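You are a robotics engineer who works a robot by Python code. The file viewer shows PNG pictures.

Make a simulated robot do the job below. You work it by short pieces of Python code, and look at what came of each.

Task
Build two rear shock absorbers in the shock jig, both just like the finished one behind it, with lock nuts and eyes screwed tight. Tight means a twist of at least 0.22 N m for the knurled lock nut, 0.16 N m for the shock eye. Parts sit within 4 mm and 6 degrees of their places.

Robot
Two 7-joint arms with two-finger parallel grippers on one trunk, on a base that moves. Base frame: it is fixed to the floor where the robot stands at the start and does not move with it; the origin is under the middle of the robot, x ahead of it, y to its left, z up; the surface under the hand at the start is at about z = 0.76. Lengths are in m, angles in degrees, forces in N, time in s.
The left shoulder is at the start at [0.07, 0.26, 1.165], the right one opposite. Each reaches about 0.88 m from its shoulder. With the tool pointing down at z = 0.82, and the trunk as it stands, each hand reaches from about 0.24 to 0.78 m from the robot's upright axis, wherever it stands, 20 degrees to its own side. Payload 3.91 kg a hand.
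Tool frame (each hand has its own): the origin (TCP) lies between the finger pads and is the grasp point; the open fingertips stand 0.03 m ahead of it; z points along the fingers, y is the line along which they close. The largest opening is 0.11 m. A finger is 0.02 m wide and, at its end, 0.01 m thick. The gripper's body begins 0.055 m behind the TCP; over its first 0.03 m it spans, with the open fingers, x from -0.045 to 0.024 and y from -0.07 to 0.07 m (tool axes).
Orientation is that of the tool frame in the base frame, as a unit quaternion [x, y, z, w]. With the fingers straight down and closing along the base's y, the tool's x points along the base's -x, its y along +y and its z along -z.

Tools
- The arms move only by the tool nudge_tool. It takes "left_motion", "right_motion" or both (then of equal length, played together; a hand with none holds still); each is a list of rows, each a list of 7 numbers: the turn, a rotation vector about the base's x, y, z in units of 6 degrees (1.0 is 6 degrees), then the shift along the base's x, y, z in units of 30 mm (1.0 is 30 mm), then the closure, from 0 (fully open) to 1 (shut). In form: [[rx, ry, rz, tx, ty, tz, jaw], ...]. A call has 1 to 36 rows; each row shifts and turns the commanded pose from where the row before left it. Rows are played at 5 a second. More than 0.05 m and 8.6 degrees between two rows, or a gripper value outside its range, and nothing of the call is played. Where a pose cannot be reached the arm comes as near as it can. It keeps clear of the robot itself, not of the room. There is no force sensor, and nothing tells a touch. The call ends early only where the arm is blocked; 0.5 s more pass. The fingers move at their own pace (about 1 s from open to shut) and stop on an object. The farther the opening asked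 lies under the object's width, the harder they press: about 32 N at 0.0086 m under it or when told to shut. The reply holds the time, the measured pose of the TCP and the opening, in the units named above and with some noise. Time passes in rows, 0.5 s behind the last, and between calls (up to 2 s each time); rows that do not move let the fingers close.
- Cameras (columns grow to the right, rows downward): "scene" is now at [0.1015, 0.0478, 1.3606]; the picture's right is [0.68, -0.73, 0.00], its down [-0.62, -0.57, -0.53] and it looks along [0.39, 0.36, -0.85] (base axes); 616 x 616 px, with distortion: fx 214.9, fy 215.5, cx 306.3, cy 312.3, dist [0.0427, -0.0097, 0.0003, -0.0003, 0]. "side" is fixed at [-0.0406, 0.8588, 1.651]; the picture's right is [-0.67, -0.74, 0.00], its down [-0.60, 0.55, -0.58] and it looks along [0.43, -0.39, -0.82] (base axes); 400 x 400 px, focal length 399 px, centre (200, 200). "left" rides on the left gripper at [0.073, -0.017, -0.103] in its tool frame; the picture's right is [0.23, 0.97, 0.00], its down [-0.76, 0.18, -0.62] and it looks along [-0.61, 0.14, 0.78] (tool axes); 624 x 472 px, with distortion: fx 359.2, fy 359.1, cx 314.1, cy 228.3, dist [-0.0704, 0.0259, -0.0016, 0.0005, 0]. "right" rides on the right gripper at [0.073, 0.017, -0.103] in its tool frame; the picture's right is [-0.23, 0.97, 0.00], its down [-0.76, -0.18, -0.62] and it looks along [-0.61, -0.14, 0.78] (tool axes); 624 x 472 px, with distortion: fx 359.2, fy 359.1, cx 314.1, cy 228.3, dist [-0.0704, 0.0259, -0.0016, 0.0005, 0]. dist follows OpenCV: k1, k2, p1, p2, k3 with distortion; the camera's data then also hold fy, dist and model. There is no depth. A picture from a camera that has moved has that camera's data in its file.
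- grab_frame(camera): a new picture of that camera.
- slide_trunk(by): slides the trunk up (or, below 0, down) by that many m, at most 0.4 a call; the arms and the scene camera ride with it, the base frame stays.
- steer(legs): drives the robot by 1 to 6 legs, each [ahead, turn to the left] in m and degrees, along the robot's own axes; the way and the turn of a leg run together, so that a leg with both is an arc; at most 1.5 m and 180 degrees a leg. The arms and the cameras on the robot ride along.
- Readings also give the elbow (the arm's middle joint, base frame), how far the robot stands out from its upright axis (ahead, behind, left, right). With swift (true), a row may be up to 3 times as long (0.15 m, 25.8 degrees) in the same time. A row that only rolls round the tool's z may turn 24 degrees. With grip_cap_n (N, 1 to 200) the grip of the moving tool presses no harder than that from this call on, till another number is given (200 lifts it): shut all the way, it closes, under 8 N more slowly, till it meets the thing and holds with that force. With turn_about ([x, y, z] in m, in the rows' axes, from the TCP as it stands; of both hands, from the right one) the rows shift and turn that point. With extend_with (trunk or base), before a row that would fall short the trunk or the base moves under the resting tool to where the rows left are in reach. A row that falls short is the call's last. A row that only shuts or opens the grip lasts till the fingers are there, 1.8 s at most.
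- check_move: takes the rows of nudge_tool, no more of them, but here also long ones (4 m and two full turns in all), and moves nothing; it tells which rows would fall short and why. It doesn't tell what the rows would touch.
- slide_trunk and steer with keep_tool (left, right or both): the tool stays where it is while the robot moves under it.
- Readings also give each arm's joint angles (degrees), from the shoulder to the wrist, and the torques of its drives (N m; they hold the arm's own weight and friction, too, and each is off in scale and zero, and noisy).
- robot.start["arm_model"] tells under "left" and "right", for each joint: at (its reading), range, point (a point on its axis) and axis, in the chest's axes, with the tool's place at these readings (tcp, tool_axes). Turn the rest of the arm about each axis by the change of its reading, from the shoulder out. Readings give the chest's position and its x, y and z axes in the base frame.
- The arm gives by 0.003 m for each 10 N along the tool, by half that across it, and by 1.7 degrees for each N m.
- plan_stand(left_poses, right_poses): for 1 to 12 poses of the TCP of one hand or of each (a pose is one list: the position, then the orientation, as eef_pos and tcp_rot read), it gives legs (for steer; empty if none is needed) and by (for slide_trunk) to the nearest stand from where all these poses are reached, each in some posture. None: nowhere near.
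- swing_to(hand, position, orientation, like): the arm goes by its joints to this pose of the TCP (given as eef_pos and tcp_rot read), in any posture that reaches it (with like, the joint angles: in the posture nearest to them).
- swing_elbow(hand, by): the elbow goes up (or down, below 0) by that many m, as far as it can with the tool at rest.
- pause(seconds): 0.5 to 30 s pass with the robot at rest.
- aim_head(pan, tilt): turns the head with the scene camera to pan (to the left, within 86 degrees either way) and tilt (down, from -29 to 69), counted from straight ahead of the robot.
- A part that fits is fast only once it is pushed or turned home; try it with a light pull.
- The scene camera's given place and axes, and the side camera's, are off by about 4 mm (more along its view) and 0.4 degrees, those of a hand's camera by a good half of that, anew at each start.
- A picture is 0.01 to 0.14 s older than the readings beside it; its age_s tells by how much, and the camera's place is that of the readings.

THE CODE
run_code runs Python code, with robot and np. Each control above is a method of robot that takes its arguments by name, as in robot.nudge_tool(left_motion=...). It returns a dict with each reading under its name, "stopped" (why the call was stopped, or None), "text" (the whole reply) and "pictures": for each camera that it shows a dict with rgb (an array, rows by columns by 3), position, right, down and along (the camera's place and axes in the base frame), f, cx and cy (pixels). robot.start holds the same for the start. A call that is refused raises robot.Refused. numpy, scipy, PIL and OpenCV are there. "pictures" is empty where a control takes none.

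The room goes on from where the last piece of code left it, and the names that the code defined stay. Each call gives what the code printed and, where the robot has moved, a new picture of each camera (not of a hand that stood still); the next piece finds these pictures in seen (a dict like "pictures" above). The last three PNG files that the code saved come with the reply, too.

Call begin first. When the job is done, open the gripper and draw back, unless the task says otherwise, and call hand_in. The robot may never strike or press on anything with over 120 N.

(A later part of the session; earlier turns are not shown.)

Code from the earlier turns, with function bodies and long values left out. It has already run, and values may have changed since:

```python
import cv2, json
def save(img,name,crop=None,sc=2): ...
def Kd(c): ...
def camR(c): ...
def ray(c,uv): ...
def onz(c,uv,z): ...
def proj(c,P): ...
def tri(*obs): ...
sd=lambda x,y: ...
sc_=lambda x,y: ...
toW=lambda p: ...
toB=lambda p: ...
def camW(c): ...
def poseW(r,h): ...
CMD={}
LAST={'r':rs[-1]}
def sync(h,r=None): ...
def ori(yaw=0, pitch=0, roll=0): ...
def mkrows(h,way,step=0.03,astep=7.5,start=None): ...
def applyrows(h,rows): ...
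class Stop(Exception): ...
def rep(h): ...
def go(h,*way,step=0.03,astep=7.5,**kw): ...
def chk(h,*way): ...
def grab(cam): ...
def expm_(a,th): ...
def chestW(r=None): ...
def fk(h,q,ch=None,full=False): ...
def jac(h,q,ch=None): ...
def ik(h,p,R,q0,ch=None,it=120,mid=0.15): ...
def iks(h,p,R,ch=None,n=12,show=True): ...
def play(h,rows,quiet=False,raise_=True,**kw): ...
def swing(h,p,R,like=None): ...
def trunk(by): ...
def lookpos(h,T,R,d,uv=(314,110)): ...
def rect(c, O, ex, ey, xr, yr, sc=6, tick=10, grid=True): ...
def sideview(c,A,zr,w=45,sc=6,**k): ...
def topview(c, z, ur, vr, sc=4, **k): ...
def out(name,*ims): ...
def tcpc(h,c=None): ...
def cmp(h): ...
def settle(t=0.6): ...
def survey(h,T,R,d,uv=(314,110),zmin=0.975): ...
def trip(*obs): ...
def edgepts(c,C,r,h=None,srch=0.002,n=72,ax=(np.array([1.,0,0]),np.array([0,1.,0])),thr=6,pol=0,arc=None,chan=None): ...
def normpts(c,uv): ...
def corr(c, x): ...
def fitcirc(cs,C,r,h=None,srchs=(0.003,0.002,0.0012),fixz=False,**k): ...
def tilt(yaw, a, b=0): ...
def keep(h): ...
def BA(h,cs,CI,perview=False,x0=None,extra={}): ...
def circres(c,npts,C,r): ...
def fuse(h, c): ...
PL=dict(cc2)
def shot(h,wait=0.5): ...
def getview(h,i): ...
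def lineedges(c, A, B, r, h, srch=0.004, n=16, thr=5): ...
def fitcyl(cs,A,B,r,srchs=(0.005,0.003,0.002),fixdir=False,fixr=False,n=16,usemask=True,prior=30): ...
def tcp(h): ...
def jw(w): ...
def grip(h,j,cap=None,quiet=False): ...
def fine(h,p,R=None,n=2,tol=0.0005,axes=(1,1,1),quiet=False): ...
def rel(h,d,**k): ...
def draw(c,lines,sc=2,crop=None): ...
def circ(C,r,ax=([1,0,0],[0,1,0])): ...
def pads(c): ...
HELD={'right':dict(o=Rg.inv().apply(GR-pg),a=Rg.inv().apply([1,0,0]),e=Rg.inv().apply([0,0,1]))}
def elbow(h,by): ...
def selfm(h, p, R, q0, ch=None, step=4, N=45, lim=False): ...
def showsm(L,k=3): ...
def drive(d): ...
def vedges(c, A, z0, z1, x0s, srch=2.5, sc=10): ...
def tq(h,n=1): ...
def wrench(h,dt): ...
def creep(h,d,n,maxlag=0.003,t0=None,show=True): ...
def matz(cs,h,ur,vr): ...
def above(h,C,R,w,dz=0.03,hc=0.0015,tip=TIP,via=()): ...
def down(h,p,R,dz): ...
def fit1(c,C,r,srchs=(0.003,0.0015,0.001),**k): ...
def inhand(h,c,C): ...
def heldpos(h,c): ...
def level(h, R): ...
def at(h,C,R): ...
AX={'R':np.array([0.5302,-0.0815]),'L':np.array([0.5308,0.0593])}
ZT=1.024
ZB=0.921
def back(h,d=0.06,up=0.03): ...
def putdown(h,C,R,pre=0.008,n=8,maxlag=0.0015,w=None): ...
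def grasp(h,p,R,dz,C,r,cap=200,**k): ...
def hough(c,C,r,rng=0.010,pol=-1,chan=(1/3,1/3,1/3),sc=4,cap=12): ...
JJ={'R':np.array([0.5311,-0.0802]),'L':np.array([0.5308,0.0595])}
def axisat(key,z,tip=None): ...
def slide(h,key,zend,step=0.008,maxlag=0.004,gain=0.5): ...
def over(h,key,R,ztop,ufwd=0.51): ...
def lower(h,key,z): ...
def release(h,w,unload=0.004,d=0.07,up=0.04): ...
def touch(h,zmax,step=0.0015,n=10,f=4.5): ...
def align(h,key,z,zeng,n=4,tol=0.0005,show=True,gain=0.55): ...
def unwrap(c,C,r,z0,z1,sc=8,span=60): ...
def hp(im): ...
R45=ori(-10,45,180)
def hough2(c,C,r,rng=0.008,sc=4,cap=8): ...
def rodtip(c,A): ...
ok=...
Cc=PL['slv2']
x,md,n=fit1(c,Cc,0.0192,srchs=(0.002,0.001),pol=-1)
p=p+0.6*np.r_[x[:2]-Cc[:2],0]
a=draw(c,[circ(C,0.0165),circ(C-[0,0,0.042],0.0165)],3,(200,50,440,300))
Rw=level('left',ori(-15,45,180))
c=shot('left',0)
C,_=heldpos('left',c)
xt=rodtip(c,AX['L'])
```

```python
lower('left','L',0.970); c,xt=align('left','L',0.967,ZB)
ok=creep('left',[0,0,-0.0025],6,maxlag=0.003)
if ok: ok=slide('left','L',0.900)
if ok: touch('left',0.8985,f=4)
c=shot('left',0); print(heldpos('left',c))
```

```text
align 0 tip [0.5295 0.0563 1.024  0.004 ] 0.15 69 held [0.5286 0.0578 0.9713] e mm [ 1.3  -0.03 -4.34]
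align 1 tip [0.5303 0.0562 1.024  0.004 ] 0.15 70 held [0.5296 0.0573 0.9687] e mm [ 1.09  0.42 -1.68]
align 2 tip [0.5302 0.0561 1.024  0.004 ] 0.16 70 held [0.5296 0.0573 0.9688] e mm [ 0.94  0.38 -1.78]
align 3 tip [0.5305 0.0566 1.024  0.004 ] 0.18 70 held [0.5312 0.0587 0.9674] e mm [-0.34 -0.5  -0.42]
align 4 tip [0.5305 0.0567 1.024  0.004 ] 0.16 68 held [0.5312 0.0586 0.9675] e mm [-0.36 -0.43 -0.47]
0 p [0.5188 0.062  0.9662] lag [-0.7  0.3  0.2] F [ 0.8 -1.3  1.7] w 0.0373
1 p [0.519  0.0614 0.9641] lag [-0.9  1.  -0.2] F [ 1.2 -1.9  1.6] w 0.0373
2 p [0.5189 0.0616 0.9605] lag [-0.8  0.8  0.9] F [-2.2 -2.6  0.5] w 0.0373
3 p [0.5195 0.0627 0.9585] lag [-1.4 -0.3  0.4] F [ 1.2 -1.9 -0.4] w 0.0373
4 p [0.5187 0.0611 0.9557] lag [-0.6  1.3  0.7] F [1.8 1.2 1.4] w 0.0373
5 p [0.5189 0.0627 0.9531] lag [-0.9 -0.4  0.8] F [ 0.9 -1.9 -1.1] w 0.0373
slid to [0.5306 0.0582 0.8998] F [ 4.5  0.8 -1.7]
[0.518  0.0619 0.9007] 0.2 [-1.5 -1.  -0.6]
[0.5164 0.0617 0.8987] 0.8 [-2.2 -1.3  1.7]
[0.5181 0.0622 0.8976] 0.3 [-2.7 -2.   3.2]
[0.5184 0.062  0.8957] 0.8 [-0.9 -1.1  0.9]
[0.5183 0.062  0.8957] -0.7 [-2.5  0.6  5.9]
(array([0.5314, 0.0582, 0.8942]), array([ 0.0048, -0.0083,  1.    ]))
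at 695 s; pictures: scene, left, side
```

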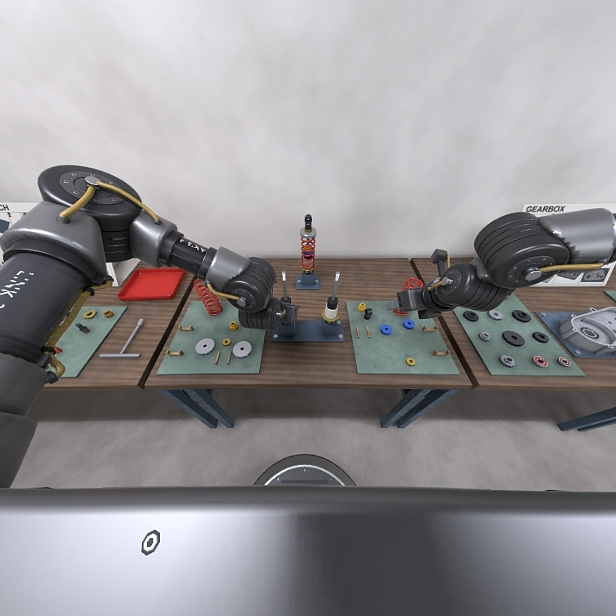

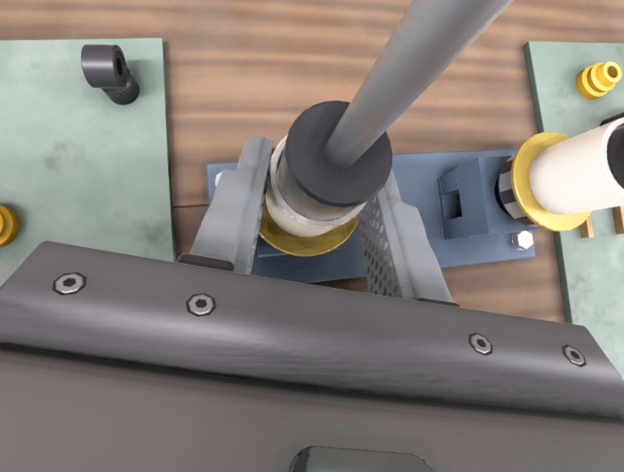

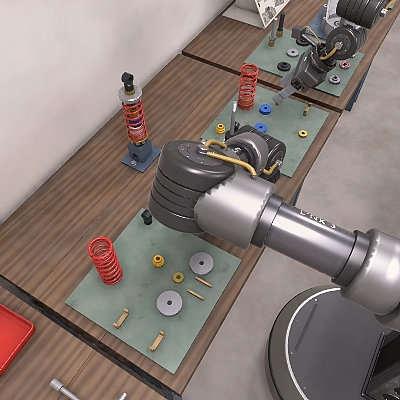

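```python
release('left',0.056,0.001,0.08,0.04)
def obspose(h,key,z,d=0.30,yaw=55,pitch=75):
    Ro=ori(-yaw,pitch,-90) if h=='left' else ori(yaw,pitch,90); return lookpos(h,np.r_[JJ[key],z],Ro,d),Ro
po,Ro=obspose('left','R',1.00,0.31); print(po)
go('left',([0.445,0.13,1.0],ori(-35,55,-130),0),(po,Ro),step=0.02,astep=4)
BLU=dict(chan=[-1,0,1])
R45=ori(10,45,180); Cc=PL['blue1h']
p=above('right',Cc,R45,0.052,dz=0.03,hc=0.0015)
c=shot('right',0); x,md,n=fit1(c,Cc,0.005,srchs=(0.002,0.001),pol=1); print(x,md,n); p=p+0.5*np.r_[x[:2]-Cc[:2],0]
c=grasp('right',p,R45,0.03,x,0.005,cap=200,pol=1,srchs=(0.0015,0.001))
C,_=heldpos('right',c); out('a.png',draw(c,[circ(C,0.005),circ(C,0.018)],3,(200,50,440,300)))
```

```text
[0.4524 0.0883 1.0413]
left p [0.4549 0.0886 1.0398] err mm [ 2.5  0.4 -1.5] rot err [ 0.1 -0.1 -0.4] w 0.1096 q [76.9, 52.0, -94.2, 133.6, -3.6, -28.8, -10.2]
right fine: at [ 0.5133 -0.2852  0.8269] left mm [-0.   1.5  0.2] [ 0.05  0.1  -0.11] q [81.3, 51.5, -120.8, 114.7, -12.7, -47.5, -67.9]
[ 0.5265 -0.2819  0.7811  0.0051] 0.1 73
right fine: at [ 0.5131 -0.2835  0.7966] left mm [ 0.2 -0.4  0.5] [-0.06 -0.43  0.29] q [77.7, 49.5, -122.4, 110.8, -6.9, -47.1, -70.8]
right width 0.0359
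part [ 0.5255 -0.2816  0.7811  0.0052] 0.11 73 {'o': array([-0.0016,  0.0001,  0.0203]), 'a': array([ 0.7011, -0.0014, -0.7131])}
shift after lift mm [-0.17  0.05] 0.0058997585401090805 0.15 71 0.0359
at 718 s; pictures: scene, right, left, side, a.png
```

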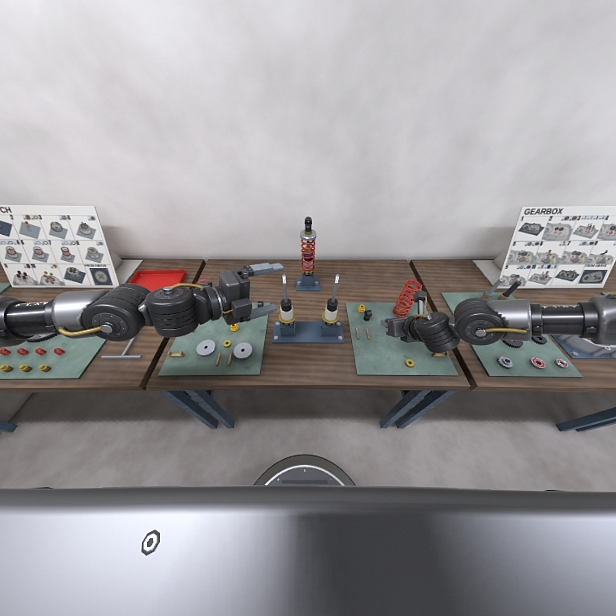

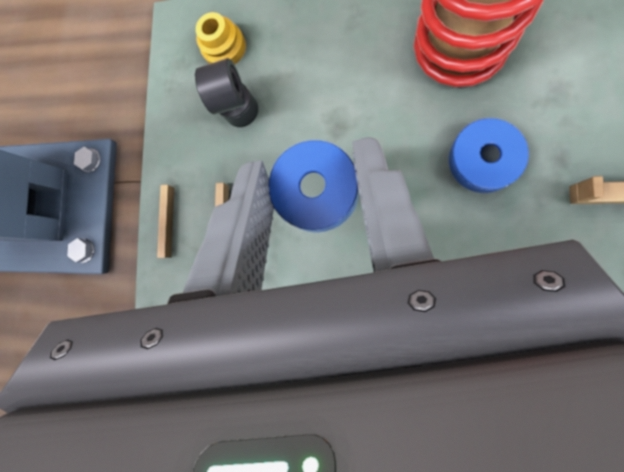

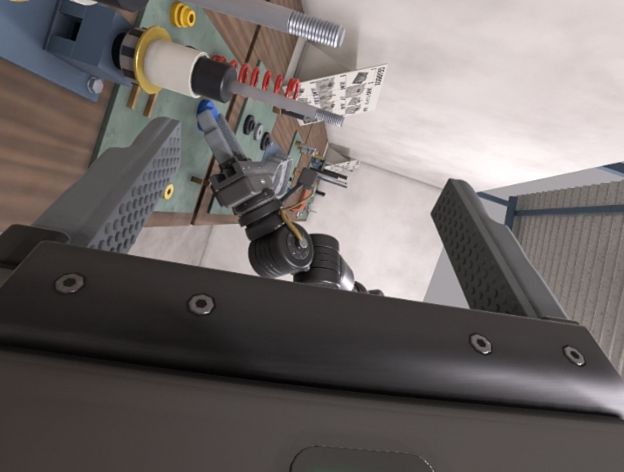

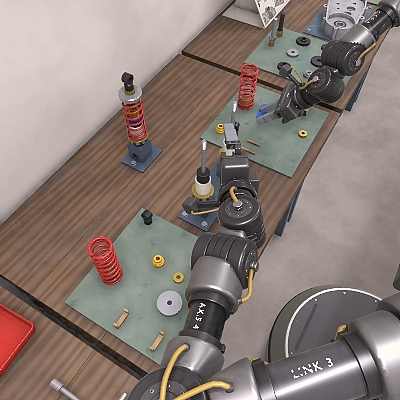

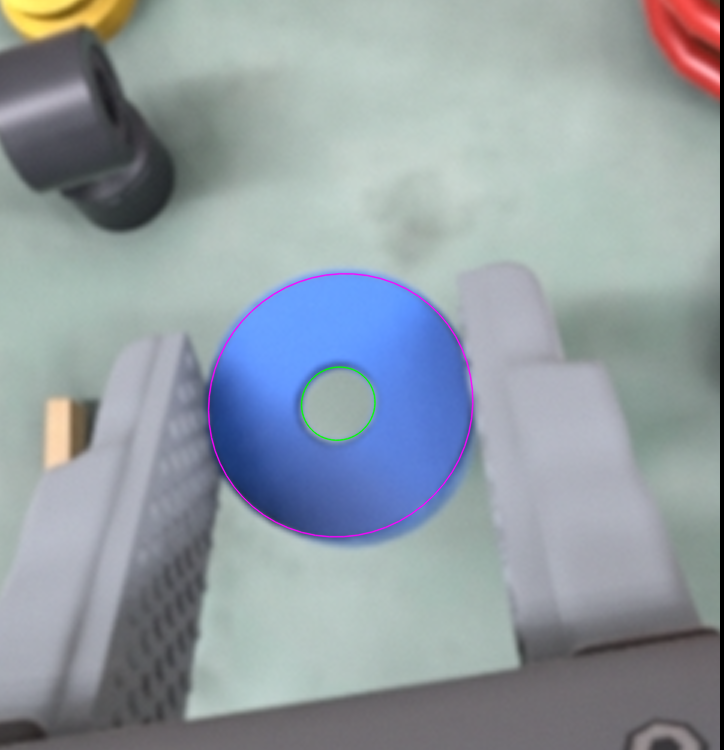

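```python
def short_of(h,key,R,ztop,back_=0.03,ufwd=0.50):
    p=CMD[h][0]; z=R.apply([0,0,1]); z[2]=0; z/=np.linalg.norm(z); zz=at(h,np.r_[AX[key],ztop],R)-z*back_; sg=1 if h=='left' else -1
    v=p[1] if sg*(p[1]+0.01)>0.2 else -0.01+0.2*sg
    go(h,([ufwd,v,max(p[2],0.96)],),([ufwd,v,zz[2]+0.02],R),(zz+[0,0,0.02],R),step=0.025,astep=5,quiet=True); go(h,(zz,R),quiet=True); fine(h,zz,R,n=1)
    T=[]
    for i in range(3):
        c=shot(h); xt,md,n=rodtip(c,AX[key]); T.append(xt[:2]); print('tip',xt,md,n)
        if i<2: rel(h,z*0.002,quiet=True)
    AX[key]=np.median(T,0); C,_=heldpos(h,c); return c,xt,C
Rw=level('right',ori(15,45,180))
c,xt,C=short_of('right','R',Rw,1.045,0.033)
a=draw(c,[circ(C,0.005),circ(xt,xt[3])],4,(240,60,400,260))
rel('right',np.r_[xt[:2]-C[:2],0],step=0.008,quiet=True); fine('right',at('right',np.r_[AX['R'],1.043],Rw),Rw,n=1)
c=shot('right',0); cl=shot('left',0); C,_=heldpos('right',c); print(C,AX['R'])
out('a.png',a,draw(c,[circ(C,0.005),circ(np.r_[AX['R'],ZT],0.004)],4,(240,60,400,260)),sideview(cl,AX['R'],(985,1070),30,9))
```

```text
right fine: at [ 0.4847 -0.095   1.0614] left mm [ 0.9 -2.4 -0.8] [-0.13  0.05 -0.27] q [119.9, 17.6, -112.0, 130.1, -66.3, -30.4, 5.5]
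tip [ 0.5314 -0.0851  1.024   0.004 ] 0.11 73
tip [ 0.5317 -0.0869  1.024   0.004 ] 0.09 73
tip [ 0.5317 -0.0858  1.024   0.004 ] 0.09 73
right fine: at [ 0.5204 -0.0893  1.0601] left mm [-1.4  0.2 -1.5] [-0.03  0.09 -0.27] q [117.1, 18.6, -111.1, 122.2, -63.4, -29.1, -3.8]
[ 0.533  -0.0859  1.0445] [ 0.5317 -0.0858]
at 730 s; pictures: scene, right, side, a.png
```

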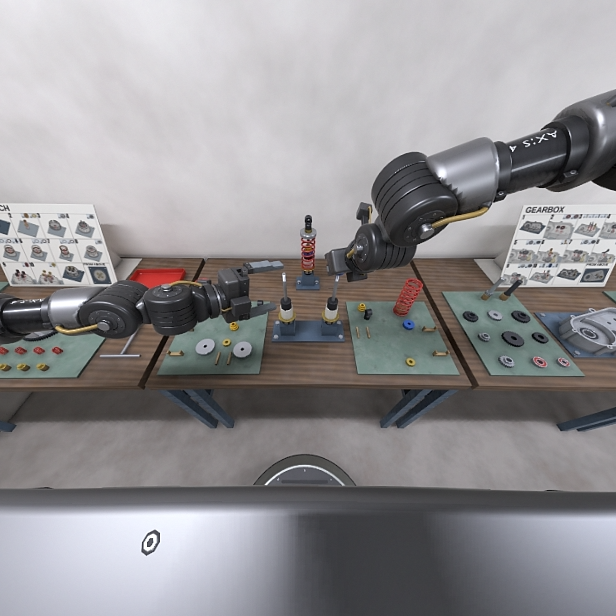

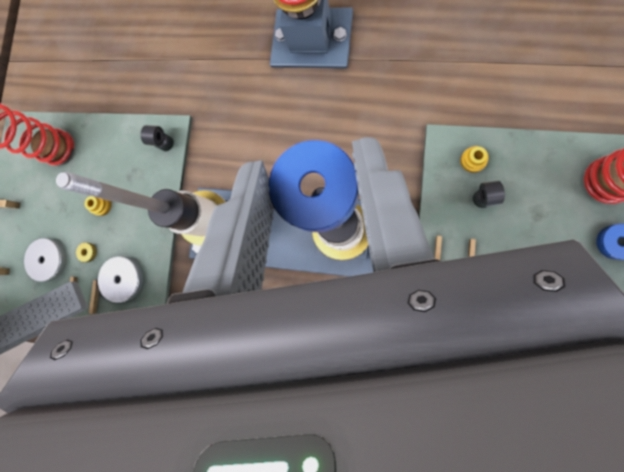

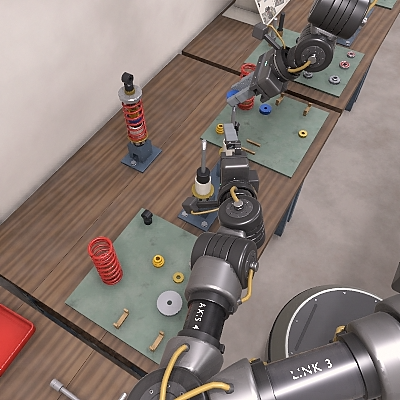

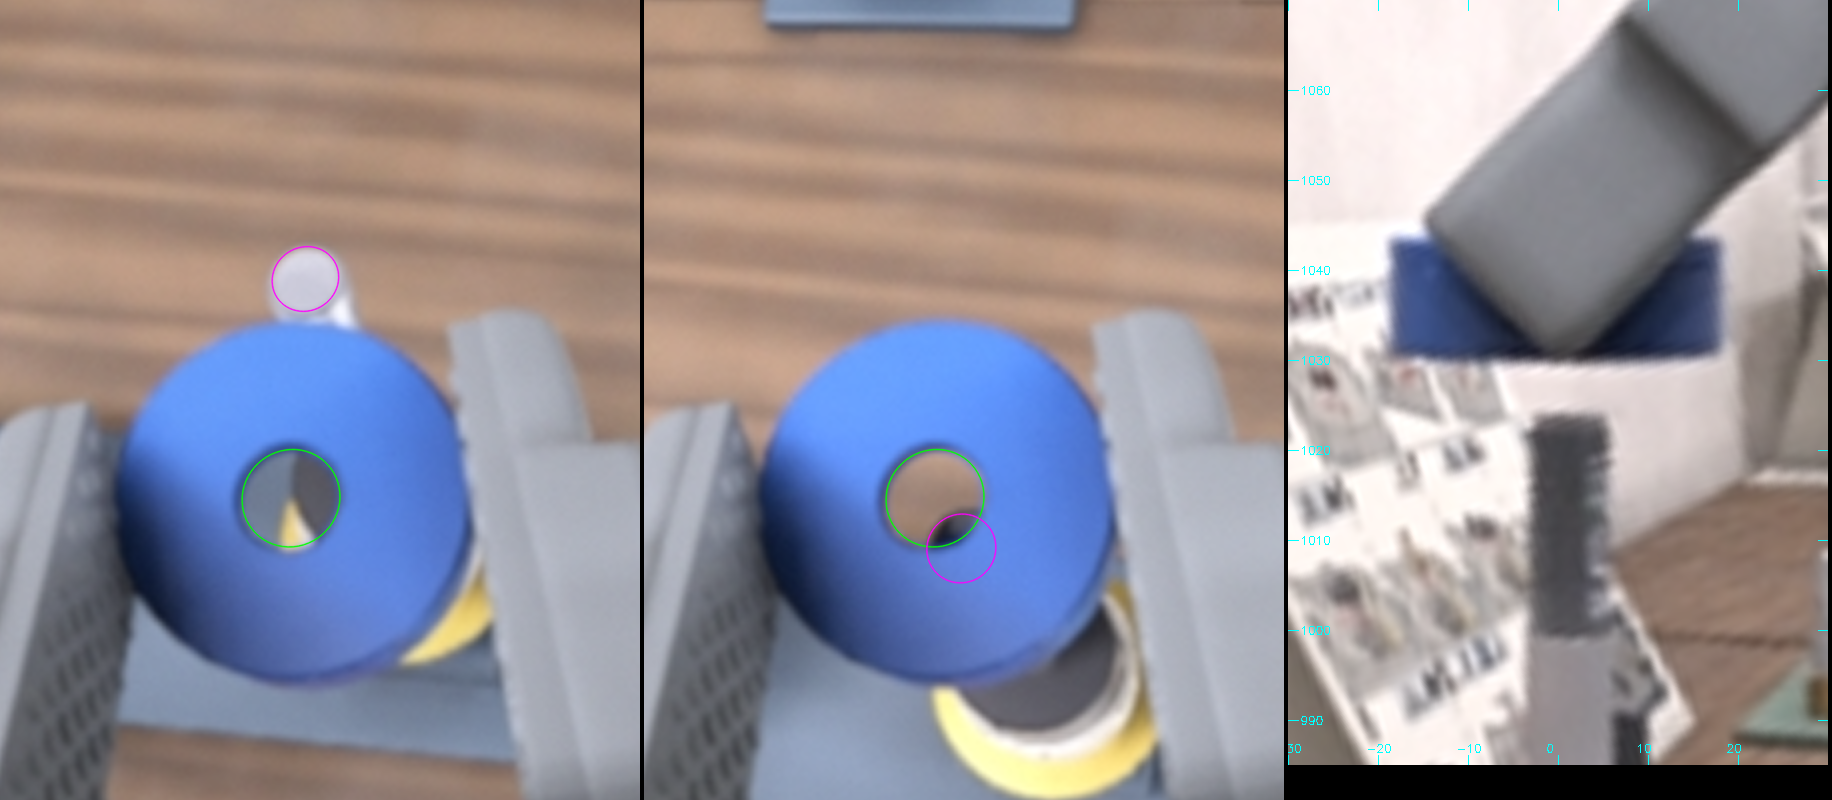

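```python
def sidecheck(ho,key,zr_part,rp,zr_rod=(985,997),c=None):
    c=c or shot(ho,0); _,mr,ex=vedges(c,AX[key],*zr_rod,(-4.8,4.8),3.5); e,mp,_=vedges(c,AX[key],*zr_part,(mr-rp,mr+rp),3.5); return mp-mr,ex,c,(e,mr)
rel('right',[-0.0011,0,-0.013],step=0.004,quiet=True)
c=shot('right'); C,_=heldpos('right',c); d,ex,cl,inf=sidecheck('left','R',(C[2]*1e3-11,C[2]*1e3-3),18.3); print(C,AX['R'],d,ex,inf)
out('a.png',draw(c,[circ(C,0.005),circ(np.r_[AX['R'],ZT],0.0048)],8,(280,150,350,220)),sideview(cl,AX['R'],(985,1050),30,9))
```

```text
[ 0.53   -0.0863  1.0304] [ 0.5317 -0.0858] -0.09999999999999987 [-0.9677 -0.252   0.    ] (array([-17. ,  19.2]), 1.2)
at 732 s; pictures: scene, right, side, a.png
```

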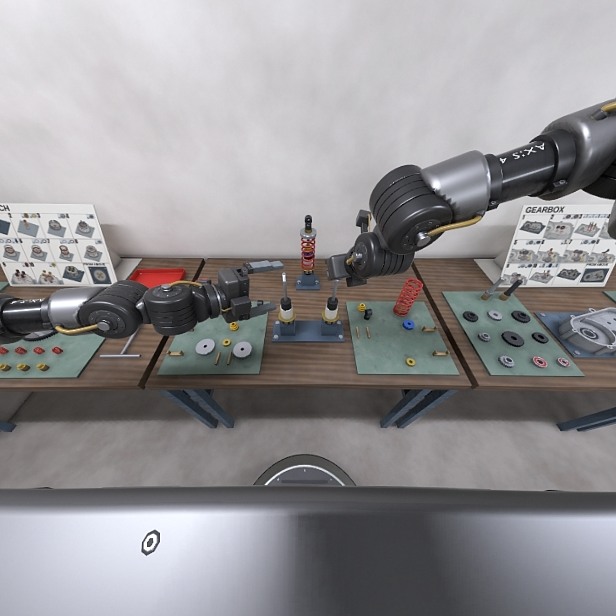

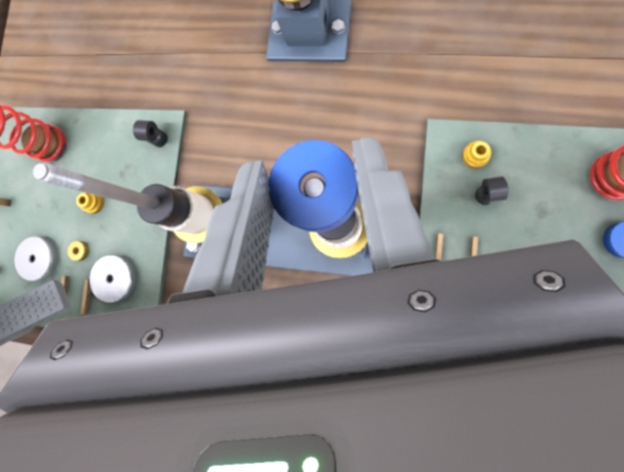

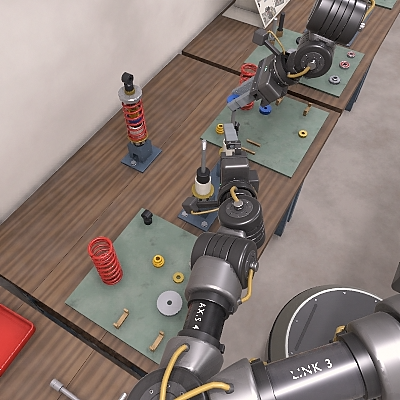

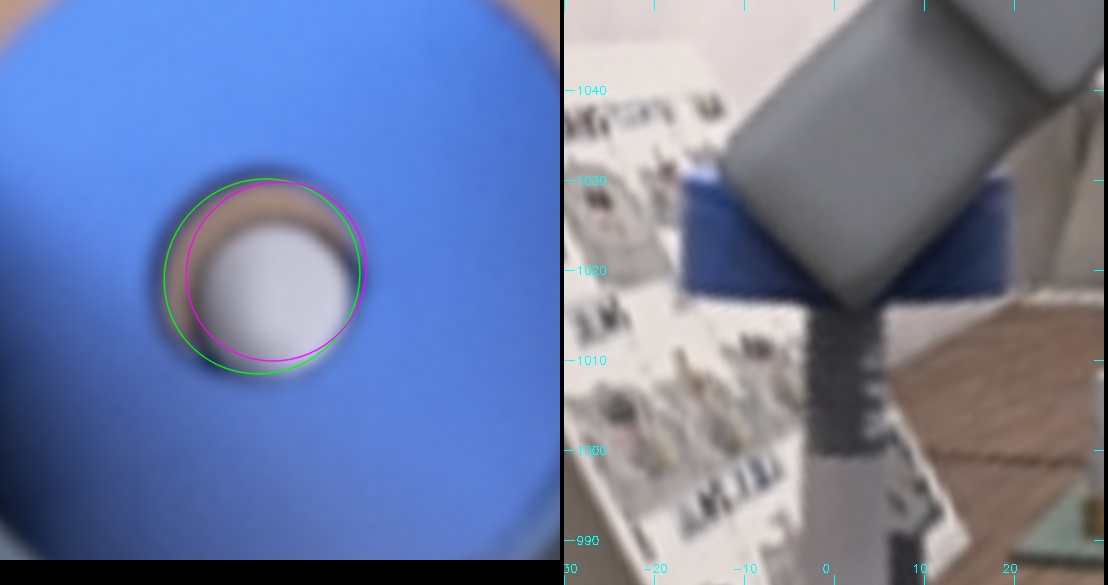

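```python
def tipin(h,c,rng=0.003):
    C,_=heldpos(h,c); P,sc=hough(c,np.r_[C[:2],ZT],0.0039,rng,cap=25); x,md,n=fit1(c,P,0.0039,srchs=(0.0006,),pol=-1); return x,md,n,np.round((x[:2]-C[:2])*1e3,2)
print(tipin('right',c))
ok=creep('right',[0,0,-0.002],7,maxlag=0.003)
c=shot('right',0); C,_=heldpos('right',c); print(C)
out('a.png',draw(c,[circ(C,0.005)],8,(270,140,350,220)),sideview(shot('left',0),AX['R'],(985,1050),30,9))
```

```text
(array([ 0.5301, -0.0859,  1.024 ,  0.0038]), 0.09, 73, array([0.09, 0.36]))
0 p [ 0.519  -0.0905  1.0436] lag [-1.6  0.8  0.4] F [ 1.6 -0.6 -0.5] w 0.0359
1 p [ 0.5186 -0.0906  1.0418] lag [-1.3  0.9  0.2] F [ 0.  -2.6  1. ] w 0.0359
2 p [ 0.5189 -0.0899  1.0405] lag [-1.6  0.2 -0.5] F [ 1.3 -3.3  0.8] w 0.0359
3 p [ 0.518  -0.0907  1.0389] lag [-0.7  1.  -0.8] F [ 0.9 -2.6 -0.1] w 0.0359
4 p [ 0.5183 -0.0903  1.0368] lag [-1.   0.6 -0.8] F [-1.3 -1.1  1.4] w 0.0359
5 p [ 0.5182 -0.09    1.0354] lag [-0.9  0.3 -1.4] F [-0.3 -1.1  1.1] w 0.0359
6 p [ 0.5177 -0.0893  1.033 ] lag [-0.4 -0.3 -0.9] F [ 3.4 -2.3  0.1] w 0.0359
[ 0.5304 -0.086   1.0174]
at 736 s; pictures: scene, right, side, a.png
```

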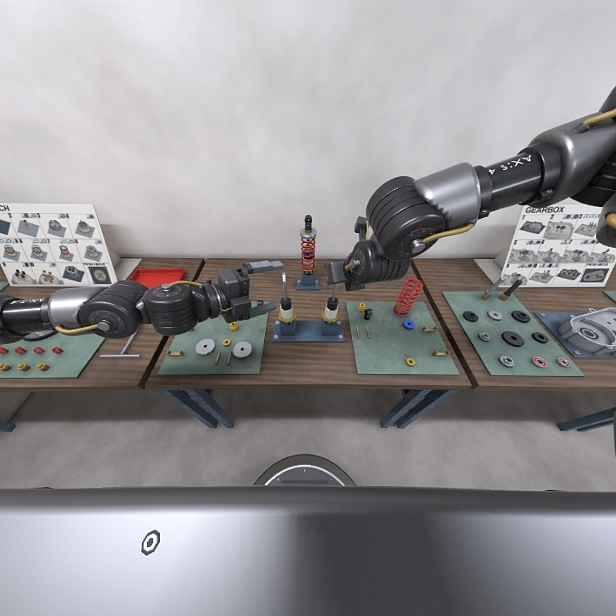

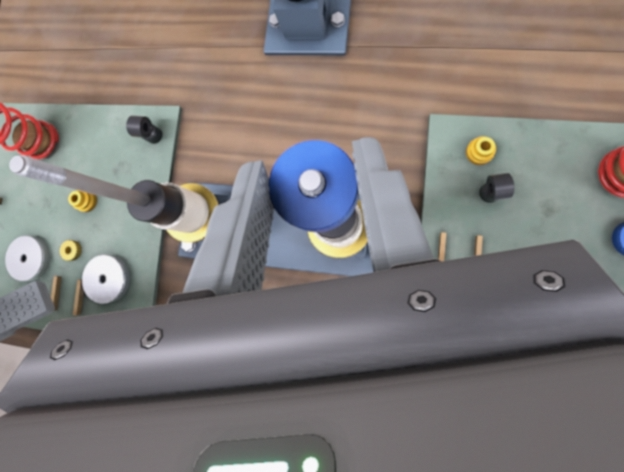

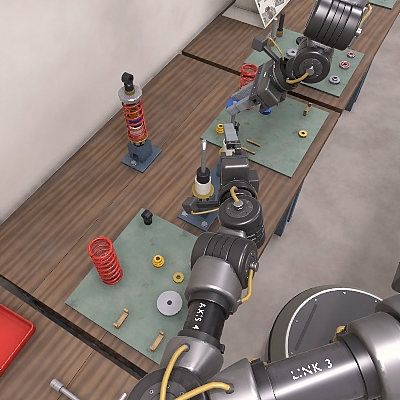

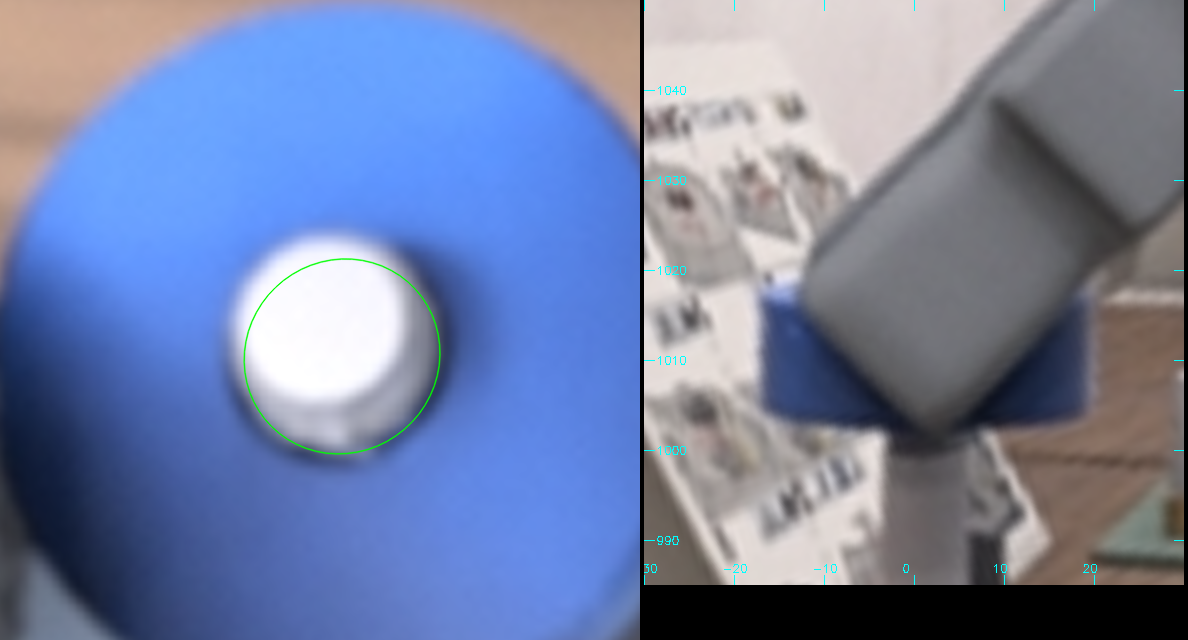

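```python
ok=slide('right','R',0.940)
t0=tq('right',2)
def push(h,t0,n,step=0.002,fmax=20):
    for i in range(n):
        rel(h,[0,0,-step],quiet=True); pm,Rm=tcp(h); C=pm+Rm.apply(HELD[h]['o']); F=wrench(h,tq(h)-t0); print('part',C,'lag',round((CMD[h][0][2]-pm[2])*1e3,1),'F',np.round(F[:3],1),LAST['r'][h+'_grip_width'])
        if F[2]>fmax: break
if ok: push('right',t0,14,fmax=14)
c=shot('right',0); C,_=heldpos('right',c)
out('a.png',draw(c,[circ(C,0.018)],4,(230,60,400,260)),sideview(shot('left',0),AX['R'],(880,965),30,9))
```

```text
slid to [ 0.5324 -0.0831  0.9406] F [-0.7  2.7  0.2]
part [ 0.5313 -0.0836  0.938 ] lag -1.6 F [-2.4  1.9 -0.5] 0.0359
part [ 0.5308 -0.0834  0.9361] lag -1.6 F [ 1.8 -1.5 -0.9] 0.0359
part [ 0.5314 -0.0837  0.9348] lag -2.3 F [ 3.  -0.1 -1.6] 0.0359
part [ 0.5307 -0.083   0.9323] lag -1.8 F [ 1.6 -2.2 -0.8] 0.0359
part [ 0.531  -0.0821  0.9308] lag -2.3 F [-0.5  1.5 -0.7] 0.0359
part [ 0.5321 -0.0829  0.9277] lag -1.2 F [ 1.1  2.4 -0.4] 0.0359
part [ 0.5321 -0.0819  0.9265] lag -2.0 F [ 2.3 -0.4  0.6] 0.0359
part [ 0.5304 -0.0822  0.9258] lag -3.3 F [0.8 0.3 3.7] 0.0359
part [ 0.5302 -0.0823  0.9257] lag -5.2 F [ 4.1 -1.   5. ] 0.0359
part [ 0.5302 -0.0822  0.926 ] lag -7.4 F [ 3.2  0.6 10.4] 0.0359
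part [ 0.53   -0.0821  0.9257] lag -9.1 F [ 2.4 -2.2 16. ] 0.0359
at 748 s; pictures: scene, right, side, a.png
```

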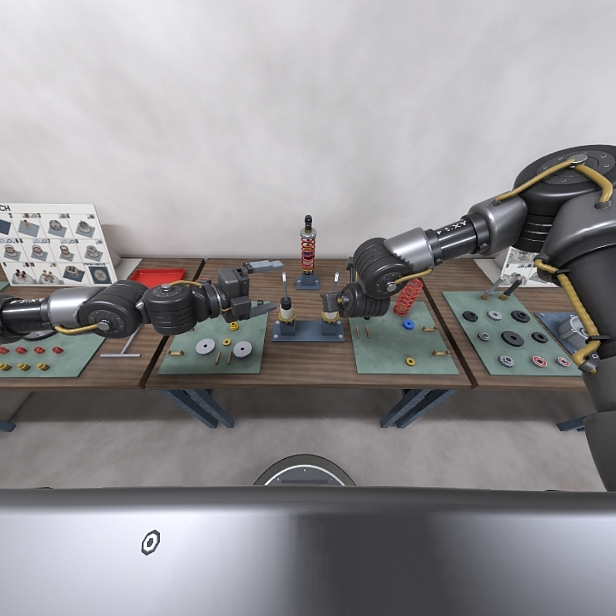

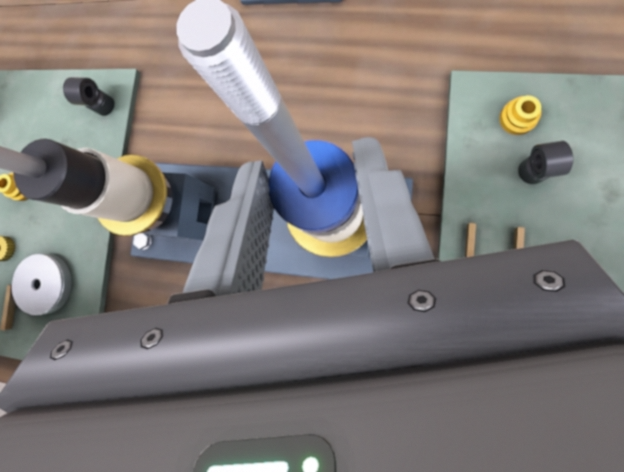

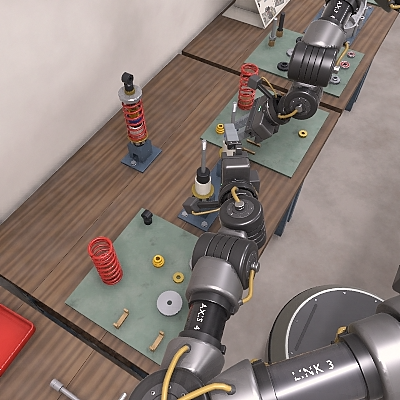

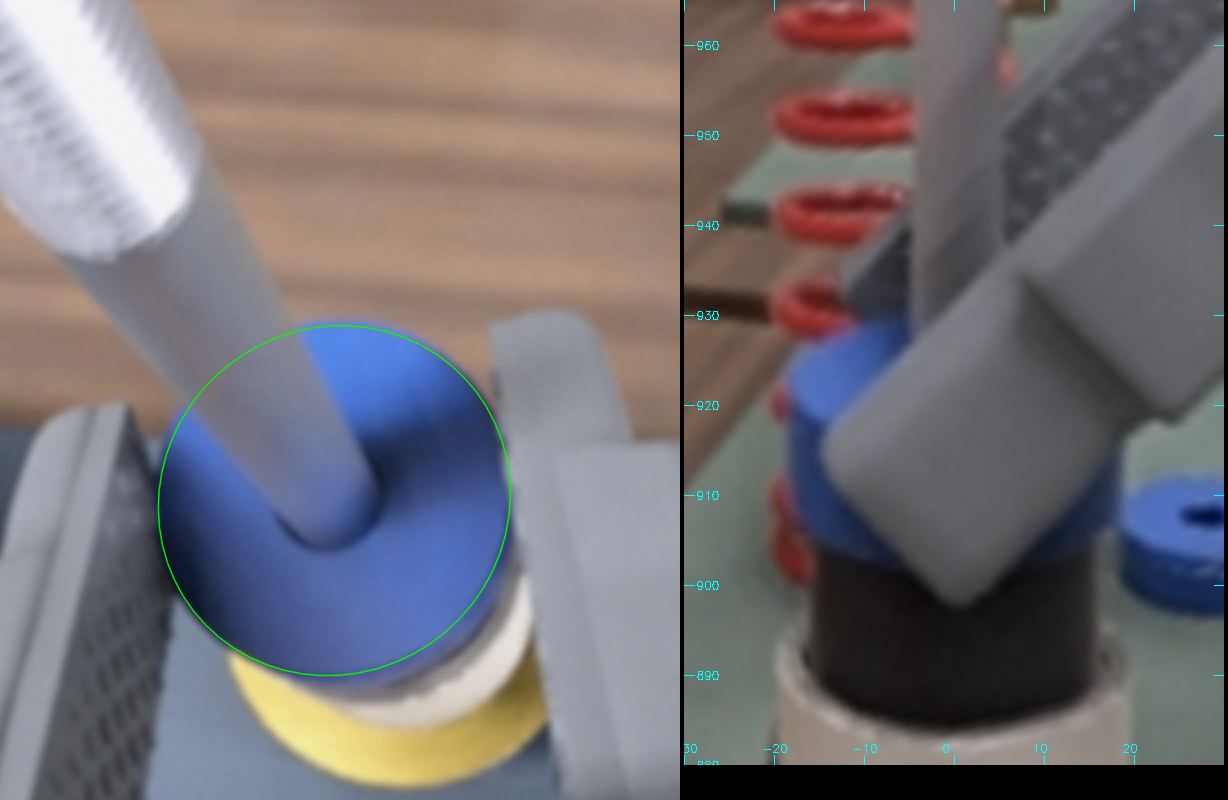

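```python
push('right',t0,5,fmax=26)
cl=shot('left',0); a=sideview(cl,AX['R'],(800,965),35,6)
rel('right',[0,0,0.009],step=0.003,quiet=True)
push('right',t0,5,step=-0.002,fmax=99)
cl2=shot('left',0); cl2['position']=cl['position']
out('a.png',a,sideview(cl2,AX['R'],(800,965),35,6))
```

```text
part [ 0.5305 -0.0823  0.9253] lag -10.7 F [-1.6  0.  18. ] 0.0359
part [ 0.5308 -0.0819  0.9234] lag -10.7 F [ 1.4 -0.8 19.5] 0.0362
part [ 0.5301 -0.082   0.9235] lag -12.7 F [ 1.7  3.  23.7] 0.0361
part [ 0.5303 -0.0825  0.9193] lag -10.6 F [ 2.3  1.9 17.5] 0.0361
part [ 0.5302 -0.0824  0.9193] lag -12.6 F [ 2.1 -1.8 21.2] 0.036
part [ 0.531  -0.0829  0.9199] lag -2.4 F [ 1.9  4.6 -4.3] 0.036
part [ 0.532  -0.0828  0.9198] lag -0.4 F [ 1.3  0.2 -7.8] 0.036
part [ 0.5301 -0.0835  0.9223] lag -0.9 F [1.2 4.9 0.1] 0.036
part [ 0.5298 -0.0836  0.9256] lag -2.2 F [-0.9  0.7 -2.5] 0.036
part [ 0.5308 -0.0837  0.9265] lag -1.1 F [ 3.   1.6 -3.3] 0.036
at 755 s; pictures: scene, side, a.png
```

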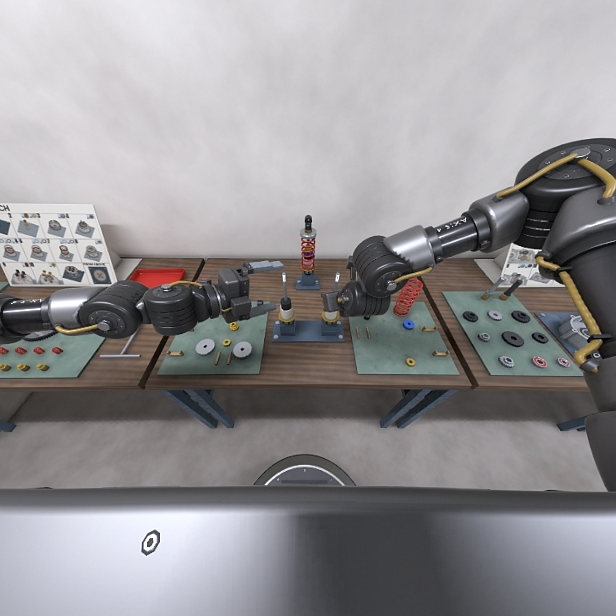

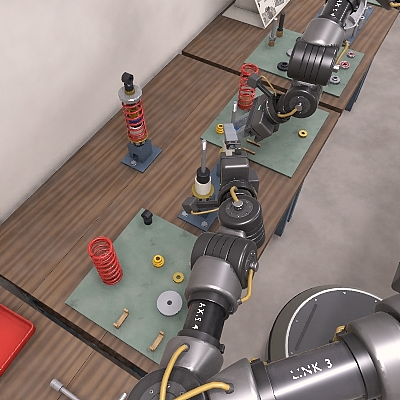

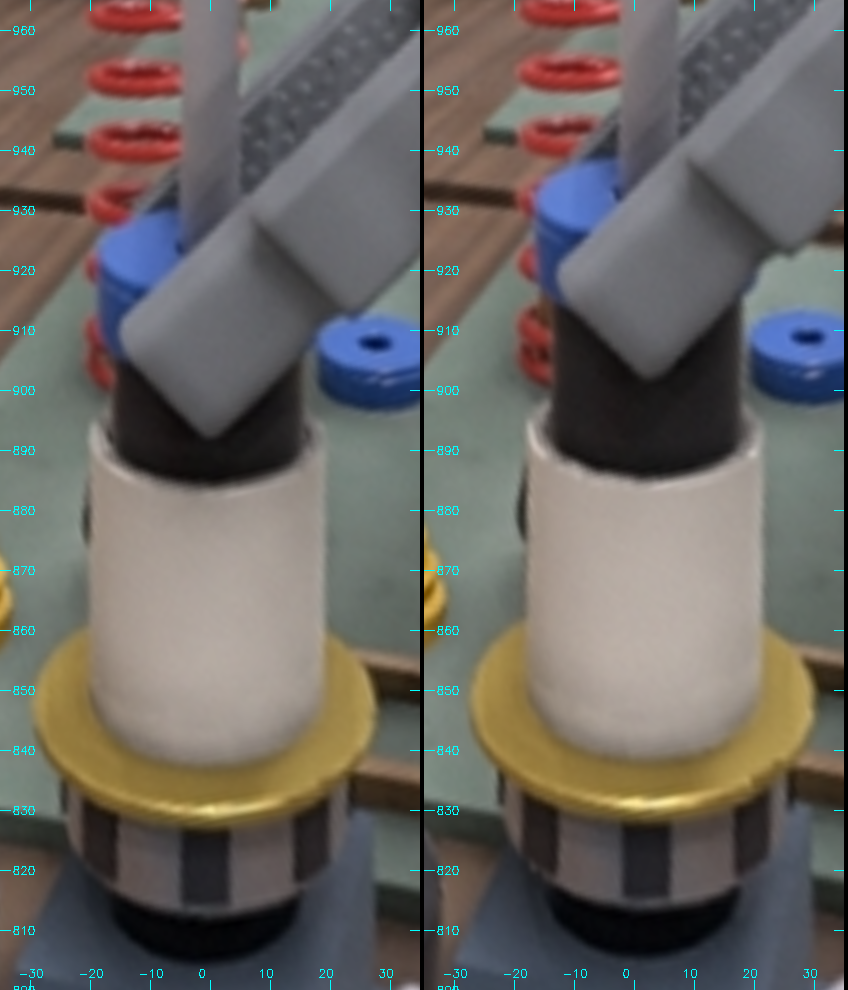

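```python
push('right',t0,8,step=0.002,fmax=5)
release('right',0.054,0.002,0.075,0.04)
cl=shot('left',0); out('a.png',sideview(cl,AX['R'],(800,965),35,6))
po,Ro=obspose('left','L',1.00,0.31); print(po)
go('left',(po,Ro),step=0.02,astep=4)
```

```text
part [ 0.5306 -0.0829  0.9267] lag -3.3 F [ 0.6 -1.8 -2. ] 0.036
part [ 0.5306 -0.0815  0.9234] lag -2.0 F [ 1.2  1.2 -1.3] 0.036
part [ 0.5306 -0.0836  0.9211] lag -1.7 F [ 1.2  1.  -2.2] 0.036
part [ 0.532  -0.0826  0.9199] lag -2.5 F [ 2.1  3.9 -2.2] 0.036
part [ 0.5301 -0.0829  0.9196] lag -4.1 F [ 0.4 -1.9  4.6] 0.036
part [ 0.5311 -0.0825  0.9193] lag -5.8 F [2.5 2.7 7.3] 0.036
[0.4521 0.228  1.0413]
left p [0.454  0.23   1.0408] err mm [ 1.8  2.  -0.5] rot err [ 0.1 -0.2 -0.5] w 0.1096 q [74.4, 74.2, -91.8, 129.7, -4.3, -2.9, -13.8]
at 763 s; pictures: scene, right, left, side, a.png
```

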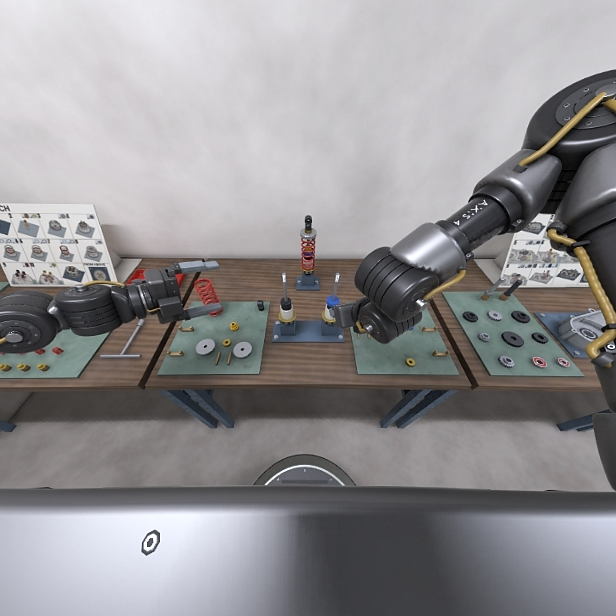

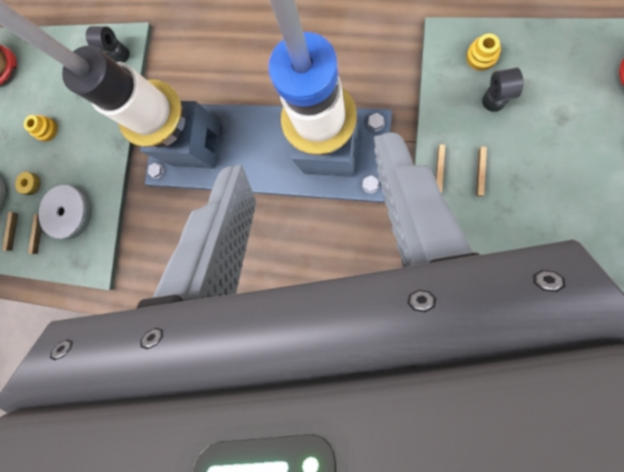

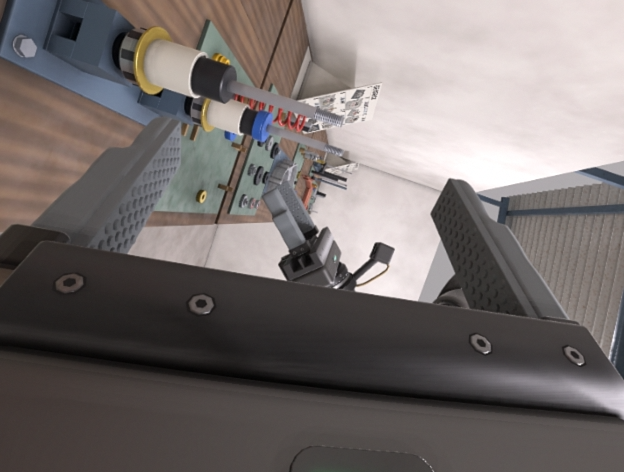

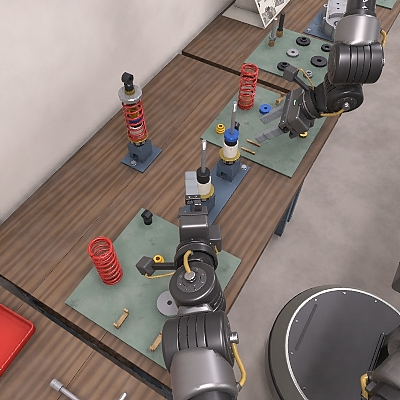

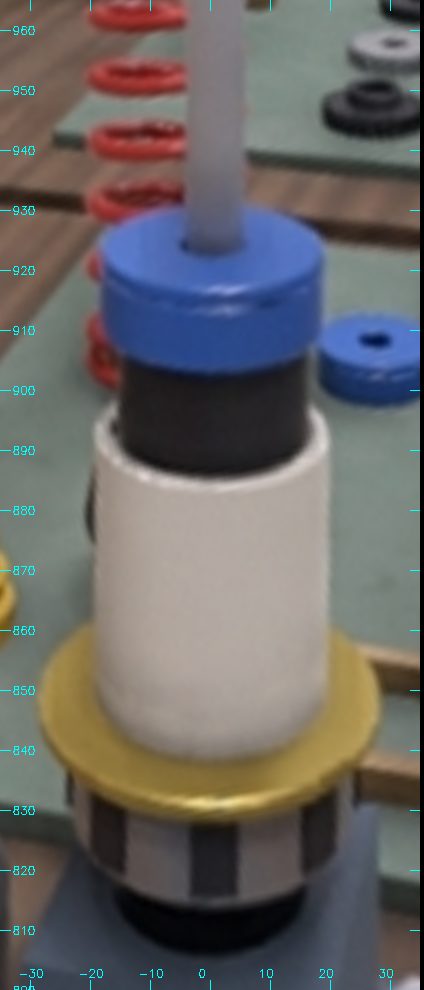

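```python
R45=ori(-5,45,180); Cc=PL['blue2h']
p=above('right',Cc,R45,0.049,dz=0.03,hc=0.002,via=[([0.47,-0.25,0.93],ori(5,45,180))])
c=shot('right',0); x,md,n=fit1(c,Cc,0.005,srchs=(0.002,0.001),pol=1); print(x,md,n); p=p+0.5*np.r_[x[:2]-Cc[:2],0]
c=grasp('right',p,R45,0.03,x,0.005,cap=200,pol=1,srchs=(0.0015,0.001))
Rw=level('right',ori(15,45,180))
go('right',([0.50,-0.33,0.90],),quiet=True)
c,xt,C=short_of('right','L',Rw,1.045,0.033)
rel('right',np.r_[xt[:2]-C[:2],0],step=0.008,quiet=True); fine('right',at('right',np.r_[AX['L'],1.043],Rw),Rw,n=1)
rel('right',[0,0,-0.012],step=0.004,quiet=True)
c=shot('right'); C,_=heldpos('right',c); d,ex,cl,inf=sidecheck('left','L',(C[2]*1e3-11,C[2]*1e3-3),18.3); print(C,AX['L'],d,ex,inf); print(tipin('right',c))
out('a.png',draw(c,[circ(C,0.005)],8,(280,150,350,220)),sideview(cl,AX['L'],(985,1050),30,9))
```

```text
right fine: at [ 0.5378 -0.3653  0.828 ] left mm [-0.2  0.6 -0.4] [ 0.09  0.19 -0.1 ] q [84.2, 54.6, -120.4, 109.4, -21.1, -48.2, -54.1]
[ 0.5501 -0.3668  0.7809  0.0051] 0.16 73
right fine: at [ 0.5377 -0.3652  0.7979] left mm [-0.5  0.  -0.4] [-0.19  0.15  0.29] q [81.0, 53.0, -122.9, 106.1, -13.9, -47.9, -57.2]
right width 0.036
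part [ 0.5505 -0.3663  0.7809  0.0052] 0.07 73 {'o': array([-0.0029,  0.    ,  0.0209]), 'a': array([ 0.7086, -0.0033, -0.7056])}
shift after lift mm [-0.17  0.01] 0.005908948147743905 0.15 69 0.036
right fine: at [0.4849 0.0471 1.0624] left mm [ 1.2 -2.6 -0.6] [ 0.15 -0.36  0.09] q [120.2, -5.0, -109.0, 112.8, -68.5, -24.2, 13.6]
tip [0.5298 0.057  1.024  0.004 ] 0.1 73
tip [0.5304 0.0565 1.024  0.004 ] 0.08 73
tip [0.5296 0.0557 1.024  0.004 ] 0.09 73
right fine: at [0.5173 0.0539 1.0603] left mm [ 0.2 -0.7 -0.6] [ 0.08 -0.12 -0.13] q [118.7, -4.4, -110.4, 106.0, -64.4, -23.4, 5.5]
[0.5298 0.0567 1.0322] [0.5298 0.0565] 0.15 [-0.9692 -0.2461  0.    ] (array([-18.45,  18.25]), -0.25)
(array([0.5304, 0.0561, 1.024 , 0.0036]), 0.21, 73, array([ 0.54, -0.57]))
at 794 s; pictures: scene, right, side, a.png
```

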